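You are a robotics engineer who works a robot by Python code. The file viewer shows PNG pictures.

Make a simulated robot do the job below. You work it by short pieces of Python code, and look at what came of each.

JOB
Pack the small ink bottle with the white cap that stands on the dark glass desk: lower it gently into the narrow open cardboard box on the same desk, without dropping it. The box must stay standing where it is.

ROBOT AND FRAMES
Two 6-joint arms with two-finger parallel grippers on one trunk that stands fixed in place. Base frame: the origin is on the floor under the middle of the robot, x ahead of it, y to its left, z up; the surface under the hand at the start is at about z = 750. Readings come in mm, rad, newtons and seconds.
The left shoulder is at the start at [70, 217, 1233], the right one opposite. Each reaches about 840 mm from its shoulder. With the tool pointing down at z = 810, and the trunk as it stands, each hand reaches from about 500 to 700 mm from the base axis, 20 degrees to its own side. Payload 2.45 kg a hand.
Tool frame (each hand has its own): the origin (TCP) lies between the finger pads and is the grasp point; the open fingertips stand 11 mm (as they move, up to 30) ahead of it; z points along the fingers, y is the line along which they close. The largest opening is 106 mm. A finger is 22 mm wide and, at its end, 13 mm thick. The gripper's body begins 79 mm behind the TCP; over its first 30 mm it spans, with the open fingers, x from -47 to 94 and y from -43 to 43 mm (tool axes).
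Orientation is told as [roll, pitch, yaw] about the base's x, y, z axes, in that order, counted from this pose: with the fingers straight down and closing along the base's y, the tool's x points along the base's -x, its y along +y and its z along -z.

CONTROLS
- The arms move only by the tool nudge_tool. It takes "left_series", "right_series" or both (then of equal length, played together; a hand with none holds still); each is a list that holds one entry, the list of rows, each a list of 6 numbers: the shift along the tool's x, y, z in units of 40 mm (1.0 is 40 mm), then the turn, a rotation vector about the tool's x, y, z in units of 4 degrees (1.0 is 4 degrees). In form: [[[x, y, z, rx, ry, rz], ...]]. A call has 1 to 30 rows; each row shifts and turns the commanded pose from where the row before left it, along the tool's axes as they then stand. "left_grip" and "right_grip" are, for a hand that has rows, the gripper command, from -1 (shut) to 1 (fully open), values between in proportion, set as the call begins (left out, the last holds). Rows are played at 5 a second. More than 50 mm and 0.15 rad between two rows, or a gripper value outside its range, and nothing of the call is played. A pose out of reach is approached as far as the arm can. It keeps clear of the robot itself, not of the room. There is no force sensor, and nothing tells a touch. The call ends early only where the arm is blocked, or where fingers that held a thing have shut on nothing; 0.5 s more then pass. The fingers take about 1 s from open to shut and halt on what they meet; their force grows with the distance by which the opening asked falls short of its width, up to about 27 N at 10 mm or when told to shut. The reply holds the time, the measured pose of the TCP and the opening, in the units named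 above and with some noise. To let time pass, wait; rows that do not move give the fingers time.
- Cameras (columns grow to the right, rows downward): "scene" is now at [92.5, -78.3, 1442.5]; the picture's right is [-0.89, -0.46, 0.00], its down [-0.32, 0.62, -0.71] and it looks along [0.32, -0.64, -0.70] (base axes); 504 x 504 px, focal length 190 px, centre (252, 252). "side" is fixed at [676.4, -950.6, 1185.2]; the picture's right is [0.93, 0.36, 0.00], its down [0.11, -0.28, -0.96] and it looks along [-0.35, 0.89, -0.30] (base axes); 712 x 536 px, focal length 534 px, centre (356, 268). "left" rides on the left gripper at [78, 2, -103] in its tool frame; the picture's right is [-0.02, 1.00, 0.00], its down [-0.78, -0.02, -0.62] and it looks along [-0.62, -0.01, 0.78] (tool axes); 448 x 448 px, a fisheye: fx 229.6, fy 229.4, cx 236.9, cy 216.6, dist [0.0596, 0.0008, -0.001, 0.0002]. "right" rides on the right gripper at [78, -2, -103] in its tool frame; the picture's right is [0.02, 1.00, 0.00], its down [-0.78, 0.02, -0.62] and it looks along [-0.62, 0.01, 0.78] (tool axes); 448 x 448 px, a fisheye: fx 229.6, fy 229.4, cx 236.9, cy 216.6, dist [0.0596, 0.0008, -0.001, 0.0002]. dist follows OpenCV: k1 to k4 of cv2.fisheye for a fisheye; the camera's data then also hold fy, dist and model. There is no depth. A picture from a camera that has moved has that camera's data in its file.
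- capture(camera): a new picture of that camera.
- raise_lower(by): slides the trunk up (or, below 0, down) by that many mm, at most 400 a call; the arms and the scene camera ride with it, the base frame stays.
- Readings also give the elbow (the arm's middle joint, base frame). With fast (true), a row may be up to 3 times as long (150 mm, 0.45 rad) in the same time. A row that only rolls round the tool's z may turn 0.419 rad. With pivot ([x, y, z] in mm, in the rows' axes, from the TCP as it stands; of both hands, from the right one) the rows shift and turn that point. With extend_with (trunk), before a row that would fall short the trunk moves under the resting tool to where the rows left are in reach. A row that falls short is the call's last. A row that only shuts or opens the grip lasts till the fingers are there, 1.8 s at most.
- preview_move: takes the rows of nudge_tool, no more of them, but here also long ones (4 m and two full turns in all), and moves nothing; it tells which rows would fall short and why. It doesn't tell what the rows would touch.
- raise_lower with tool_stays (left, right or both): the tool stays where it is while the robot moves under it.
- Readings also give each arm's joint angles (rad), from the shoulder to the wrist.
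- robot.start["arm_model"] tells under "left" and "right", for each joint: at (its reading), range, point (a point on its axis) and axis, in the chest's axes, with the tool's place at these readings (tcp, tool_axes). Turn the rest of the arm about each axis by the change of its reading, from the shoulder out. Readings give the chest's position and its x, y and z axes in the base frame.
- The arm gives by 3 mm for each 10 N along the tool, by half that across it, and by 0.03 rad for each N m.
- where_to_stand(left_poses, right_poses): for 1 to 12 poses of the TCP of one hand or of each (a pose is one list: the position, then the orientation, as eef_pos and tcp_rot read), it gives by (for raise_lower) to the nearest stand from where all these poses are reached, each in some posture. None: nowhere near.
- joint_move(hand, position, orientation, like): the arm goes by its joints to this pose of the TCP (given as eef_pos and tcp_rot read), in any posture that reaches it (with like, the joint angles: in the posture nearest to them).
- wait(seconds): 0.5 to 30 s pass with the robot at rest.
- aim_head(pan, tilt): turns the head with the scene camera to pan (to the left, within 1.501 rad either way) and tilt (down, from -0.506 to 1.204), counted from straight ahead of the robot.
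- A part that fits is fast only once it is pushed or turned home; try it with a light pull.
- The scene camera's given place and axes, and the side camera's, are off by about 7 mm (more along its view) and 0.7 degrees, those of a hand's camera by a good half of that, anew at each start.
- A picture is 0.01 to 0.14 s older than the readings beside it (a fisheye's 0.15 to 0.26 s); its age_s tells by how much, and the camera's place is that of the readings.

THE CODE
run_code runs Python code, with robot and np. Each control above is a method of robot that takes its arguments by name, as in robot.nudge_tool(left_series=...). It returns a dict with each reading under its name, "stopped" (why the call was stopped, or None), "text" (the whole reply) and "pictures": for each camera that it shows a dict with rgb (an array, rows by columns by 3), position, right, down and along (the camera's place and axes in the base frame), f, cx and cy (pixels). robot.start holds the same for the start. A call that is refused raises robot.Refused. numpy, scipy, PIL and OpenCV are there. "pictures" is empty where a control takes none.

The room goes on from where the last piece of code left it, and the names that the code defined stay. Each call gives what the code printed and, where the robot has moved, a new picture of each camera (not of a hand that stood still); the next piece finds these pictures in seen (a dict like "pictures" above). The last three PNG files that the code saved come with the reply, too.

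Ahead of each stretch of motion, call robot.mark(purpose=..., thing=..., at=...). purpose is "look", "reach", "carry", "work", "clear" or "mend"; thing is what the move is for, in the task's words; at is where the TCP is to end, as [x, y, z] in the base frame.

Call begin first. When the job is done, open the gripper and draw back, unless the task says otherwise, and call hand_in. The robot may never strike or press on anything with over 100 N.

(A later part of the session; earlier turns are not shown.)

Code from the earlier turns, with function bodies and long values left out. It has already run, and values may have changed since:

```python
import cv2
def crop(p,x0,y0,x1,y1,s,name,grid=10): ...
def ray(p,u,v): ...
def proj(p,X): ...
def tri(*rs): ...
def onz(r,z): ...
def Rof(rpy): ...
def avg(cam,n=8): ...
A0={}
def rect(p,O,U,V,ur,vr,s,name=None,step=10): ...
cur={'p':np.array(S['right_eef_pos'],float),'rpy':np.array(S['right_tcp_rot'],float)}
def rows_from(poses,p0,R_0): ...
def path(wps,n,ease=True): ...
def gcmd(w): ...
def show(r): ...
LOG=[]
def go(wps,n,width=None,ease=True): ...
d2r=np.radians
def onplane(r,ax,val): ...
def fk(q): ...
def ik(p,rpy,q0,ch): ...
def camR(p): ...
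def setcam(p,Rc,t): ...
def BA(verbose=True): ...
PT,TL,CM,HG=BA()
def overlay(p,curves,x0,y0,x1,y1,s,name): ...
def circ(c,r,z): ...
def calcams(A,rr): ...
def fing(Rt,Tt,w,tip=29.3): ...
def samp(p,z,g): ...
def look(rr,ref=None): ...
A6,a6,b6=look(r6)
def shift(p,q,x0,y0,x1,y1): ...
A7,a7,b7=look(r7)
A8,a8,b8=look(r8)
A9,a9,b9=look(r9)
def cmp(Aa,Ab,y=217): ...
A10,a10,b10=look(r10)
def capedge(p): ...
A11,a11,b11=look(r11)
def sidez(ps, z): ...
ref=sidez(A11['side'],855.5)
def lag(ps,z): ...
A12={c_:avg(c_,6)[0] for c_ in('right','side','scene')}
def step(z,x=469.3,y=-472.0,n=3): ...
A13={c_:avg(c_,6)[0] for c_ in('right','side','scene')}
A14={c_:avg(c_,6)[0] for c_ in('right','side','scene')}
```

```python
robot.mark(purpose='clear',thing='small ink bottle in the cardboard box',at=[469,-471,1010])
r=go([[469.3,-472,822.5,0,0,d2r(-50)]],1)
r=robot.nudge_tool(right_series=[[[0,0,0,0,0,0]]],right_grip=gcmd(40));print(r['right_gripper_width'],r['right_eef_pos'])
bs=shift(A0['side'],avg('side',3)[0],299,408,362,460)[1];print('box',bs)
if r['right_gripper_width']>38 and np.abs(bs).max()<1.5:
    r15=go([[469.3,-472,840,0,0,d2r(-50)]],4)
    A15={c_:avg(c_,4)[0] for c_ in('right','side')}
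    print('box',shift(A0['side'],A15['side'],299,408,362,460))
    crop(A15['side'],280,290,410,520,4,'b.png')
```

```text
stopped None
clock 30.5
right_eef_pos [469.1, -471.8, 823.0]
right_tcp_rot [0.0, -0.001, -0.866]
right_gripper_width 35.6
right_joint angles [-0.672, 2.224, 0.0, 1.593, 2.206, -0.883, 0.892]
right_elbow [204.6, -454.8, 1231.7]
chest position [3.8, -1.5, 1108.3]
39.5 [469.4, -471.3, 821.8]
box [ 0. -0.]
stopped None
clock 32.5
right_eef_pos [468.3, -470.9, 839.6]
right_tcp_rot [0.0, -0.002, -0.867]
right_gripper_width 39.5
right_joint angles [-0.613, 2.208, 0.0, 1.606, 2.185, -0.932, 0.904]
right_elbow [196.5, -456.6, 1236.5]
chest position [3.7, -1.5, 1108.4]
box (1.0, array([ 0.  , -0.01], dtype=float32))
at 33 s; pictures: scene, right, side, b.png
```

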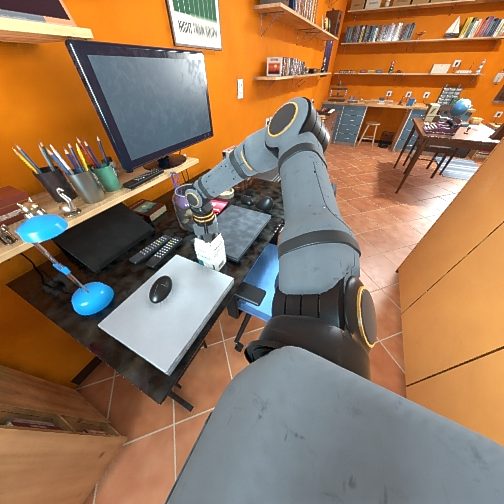

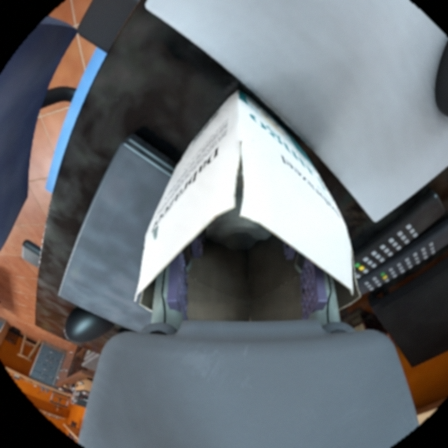

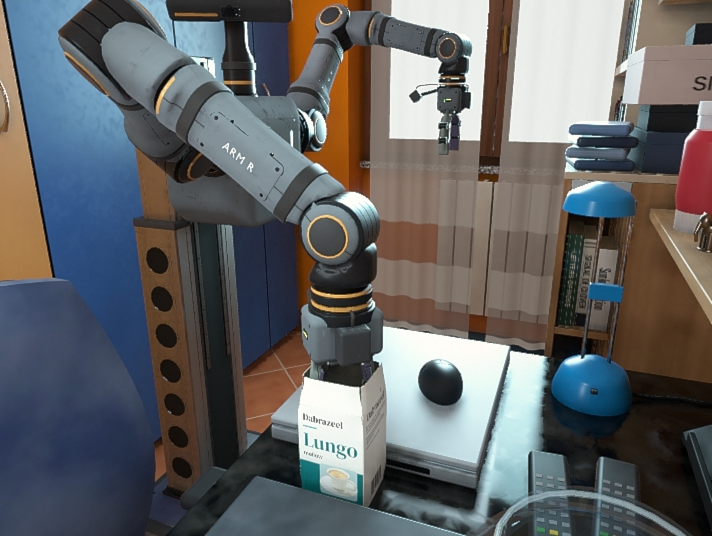

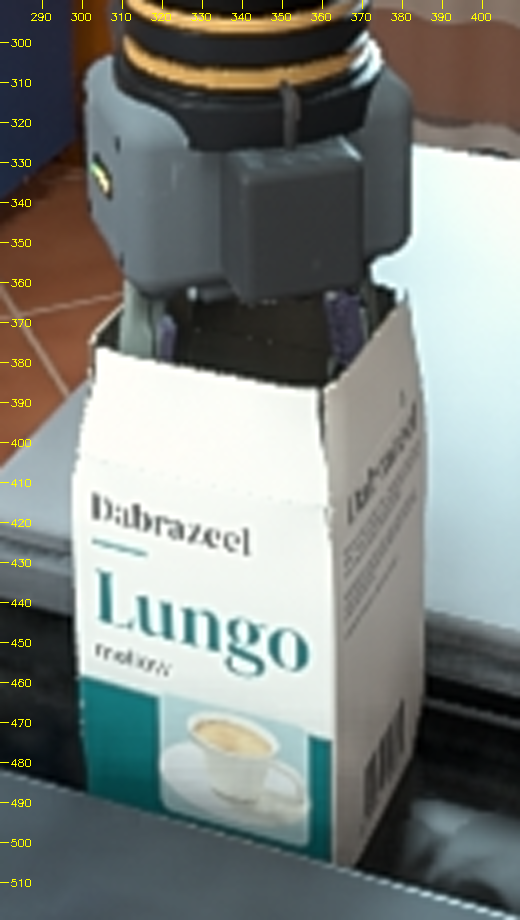

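```python
robot.mark(purpose='clear',thing='small ink bottle in the cardboard box',at=[465,-455,1040])
r=go([[469.3,-472,955,0,0,d2r(-50)]],11,width=28)
bs=shift(A0['side'],avg('side',3)[0],299,408,362,460)[1];print('box',bs)
if r['stopped'] is None and r['right_gripper_width']<31 and np.abs(bs).max()<1.5:
    r16=go([[465,-455,1040,0,0,d2r(-50)]],6,width=106)
A16={c_:avg(c_,4)[0] for c_ in('right','side')}
print('box',shift(A0['side'],A16['side'],299,408,362,460))
crop(A16['side'],250,320,500,536,4,'b.png');crop(A16['right'],150,40,320,200,6,'a.png')
```

```text
stopped None
clock 35.2
right_eef_pos [470.6, -471.3, 955.9]
right_tcp_rot [-0.001, -0.003, -0.867]
right_gripper_width 27.7
right_joint angles [-0.34, 2.225, 0.0, 1.593, 2.217, -1.213, 0.887]
right_elbow [157.5, -453.9, 1269.8]
chest position [3.6, -1.3, 1108.4]
box [ 0. -0.]
stopped None
clock 36.8
right_eef_pos [464.0, -454.3, 1037.2]
right_tcp_rot [-0.002, -0.001, -0.867]
right_gripper_width 105.9
right_joint angles [-0.218, 2.34, 0.0, 1.56, 2.34, -1.36, 0.86]
right_elbow [144.7, -431.4, 1303.2]
chest position [3.5, -1.3, 1108.4]
box (1.0, array([ 0., -0.], dtype=float32))
at 37 s; pictures: scene, right, side, b.png, a.png
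```

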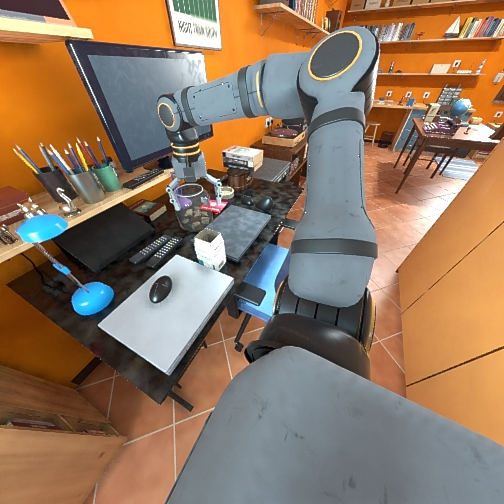

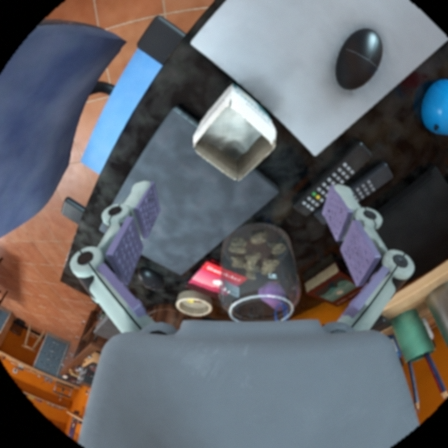

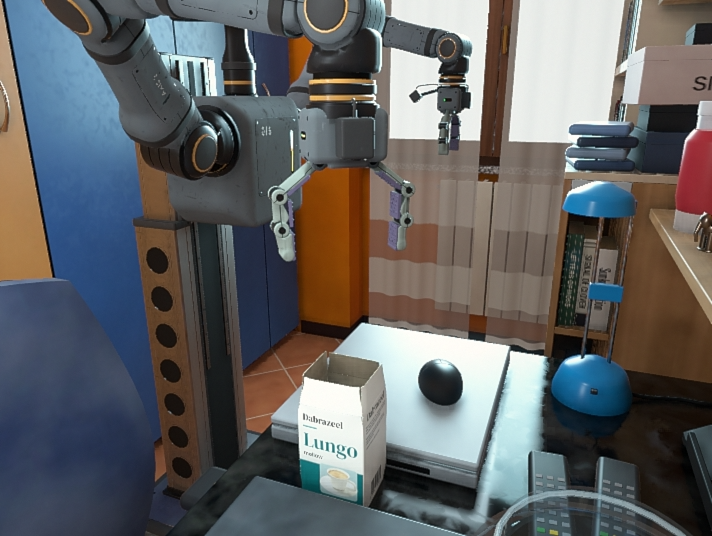

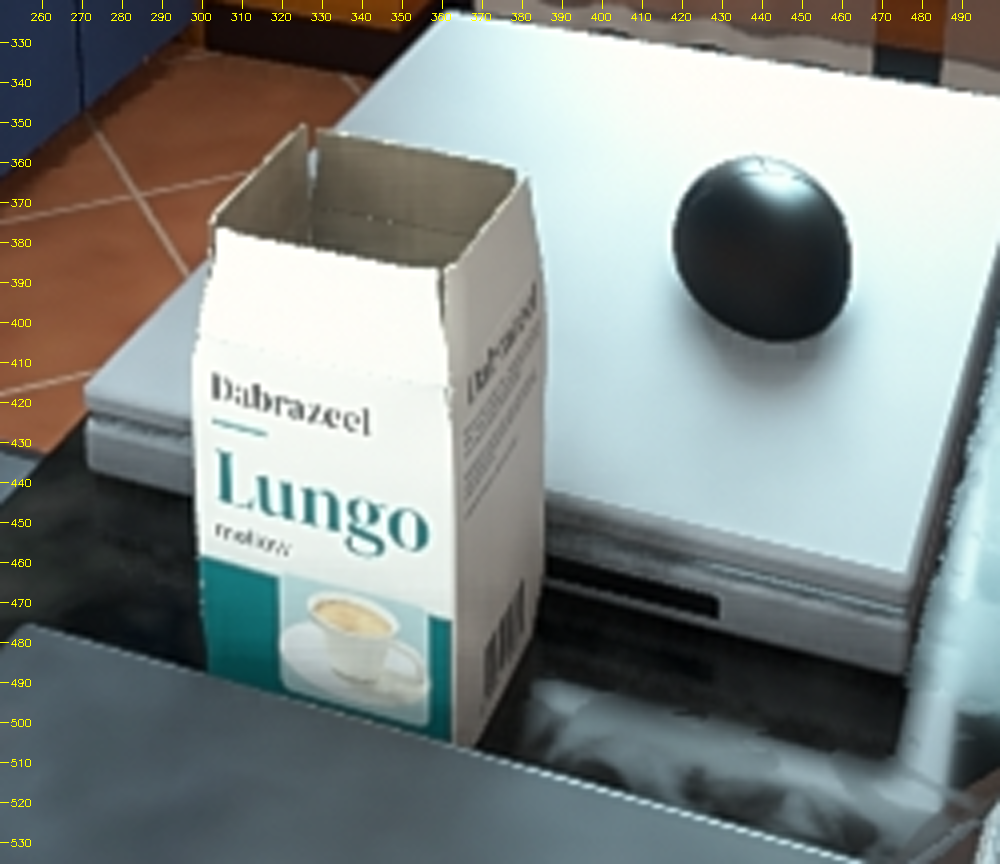

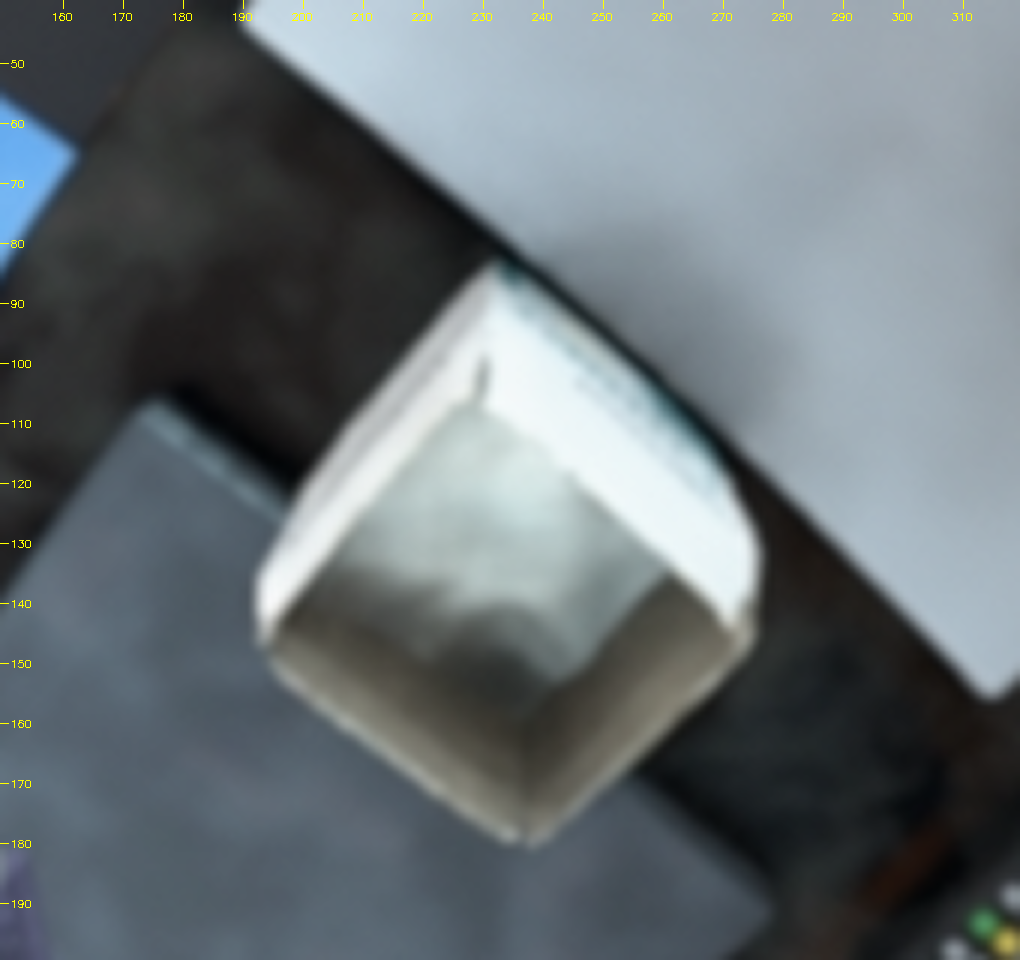

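Request:
hand_in()

```text
Handed in.
```

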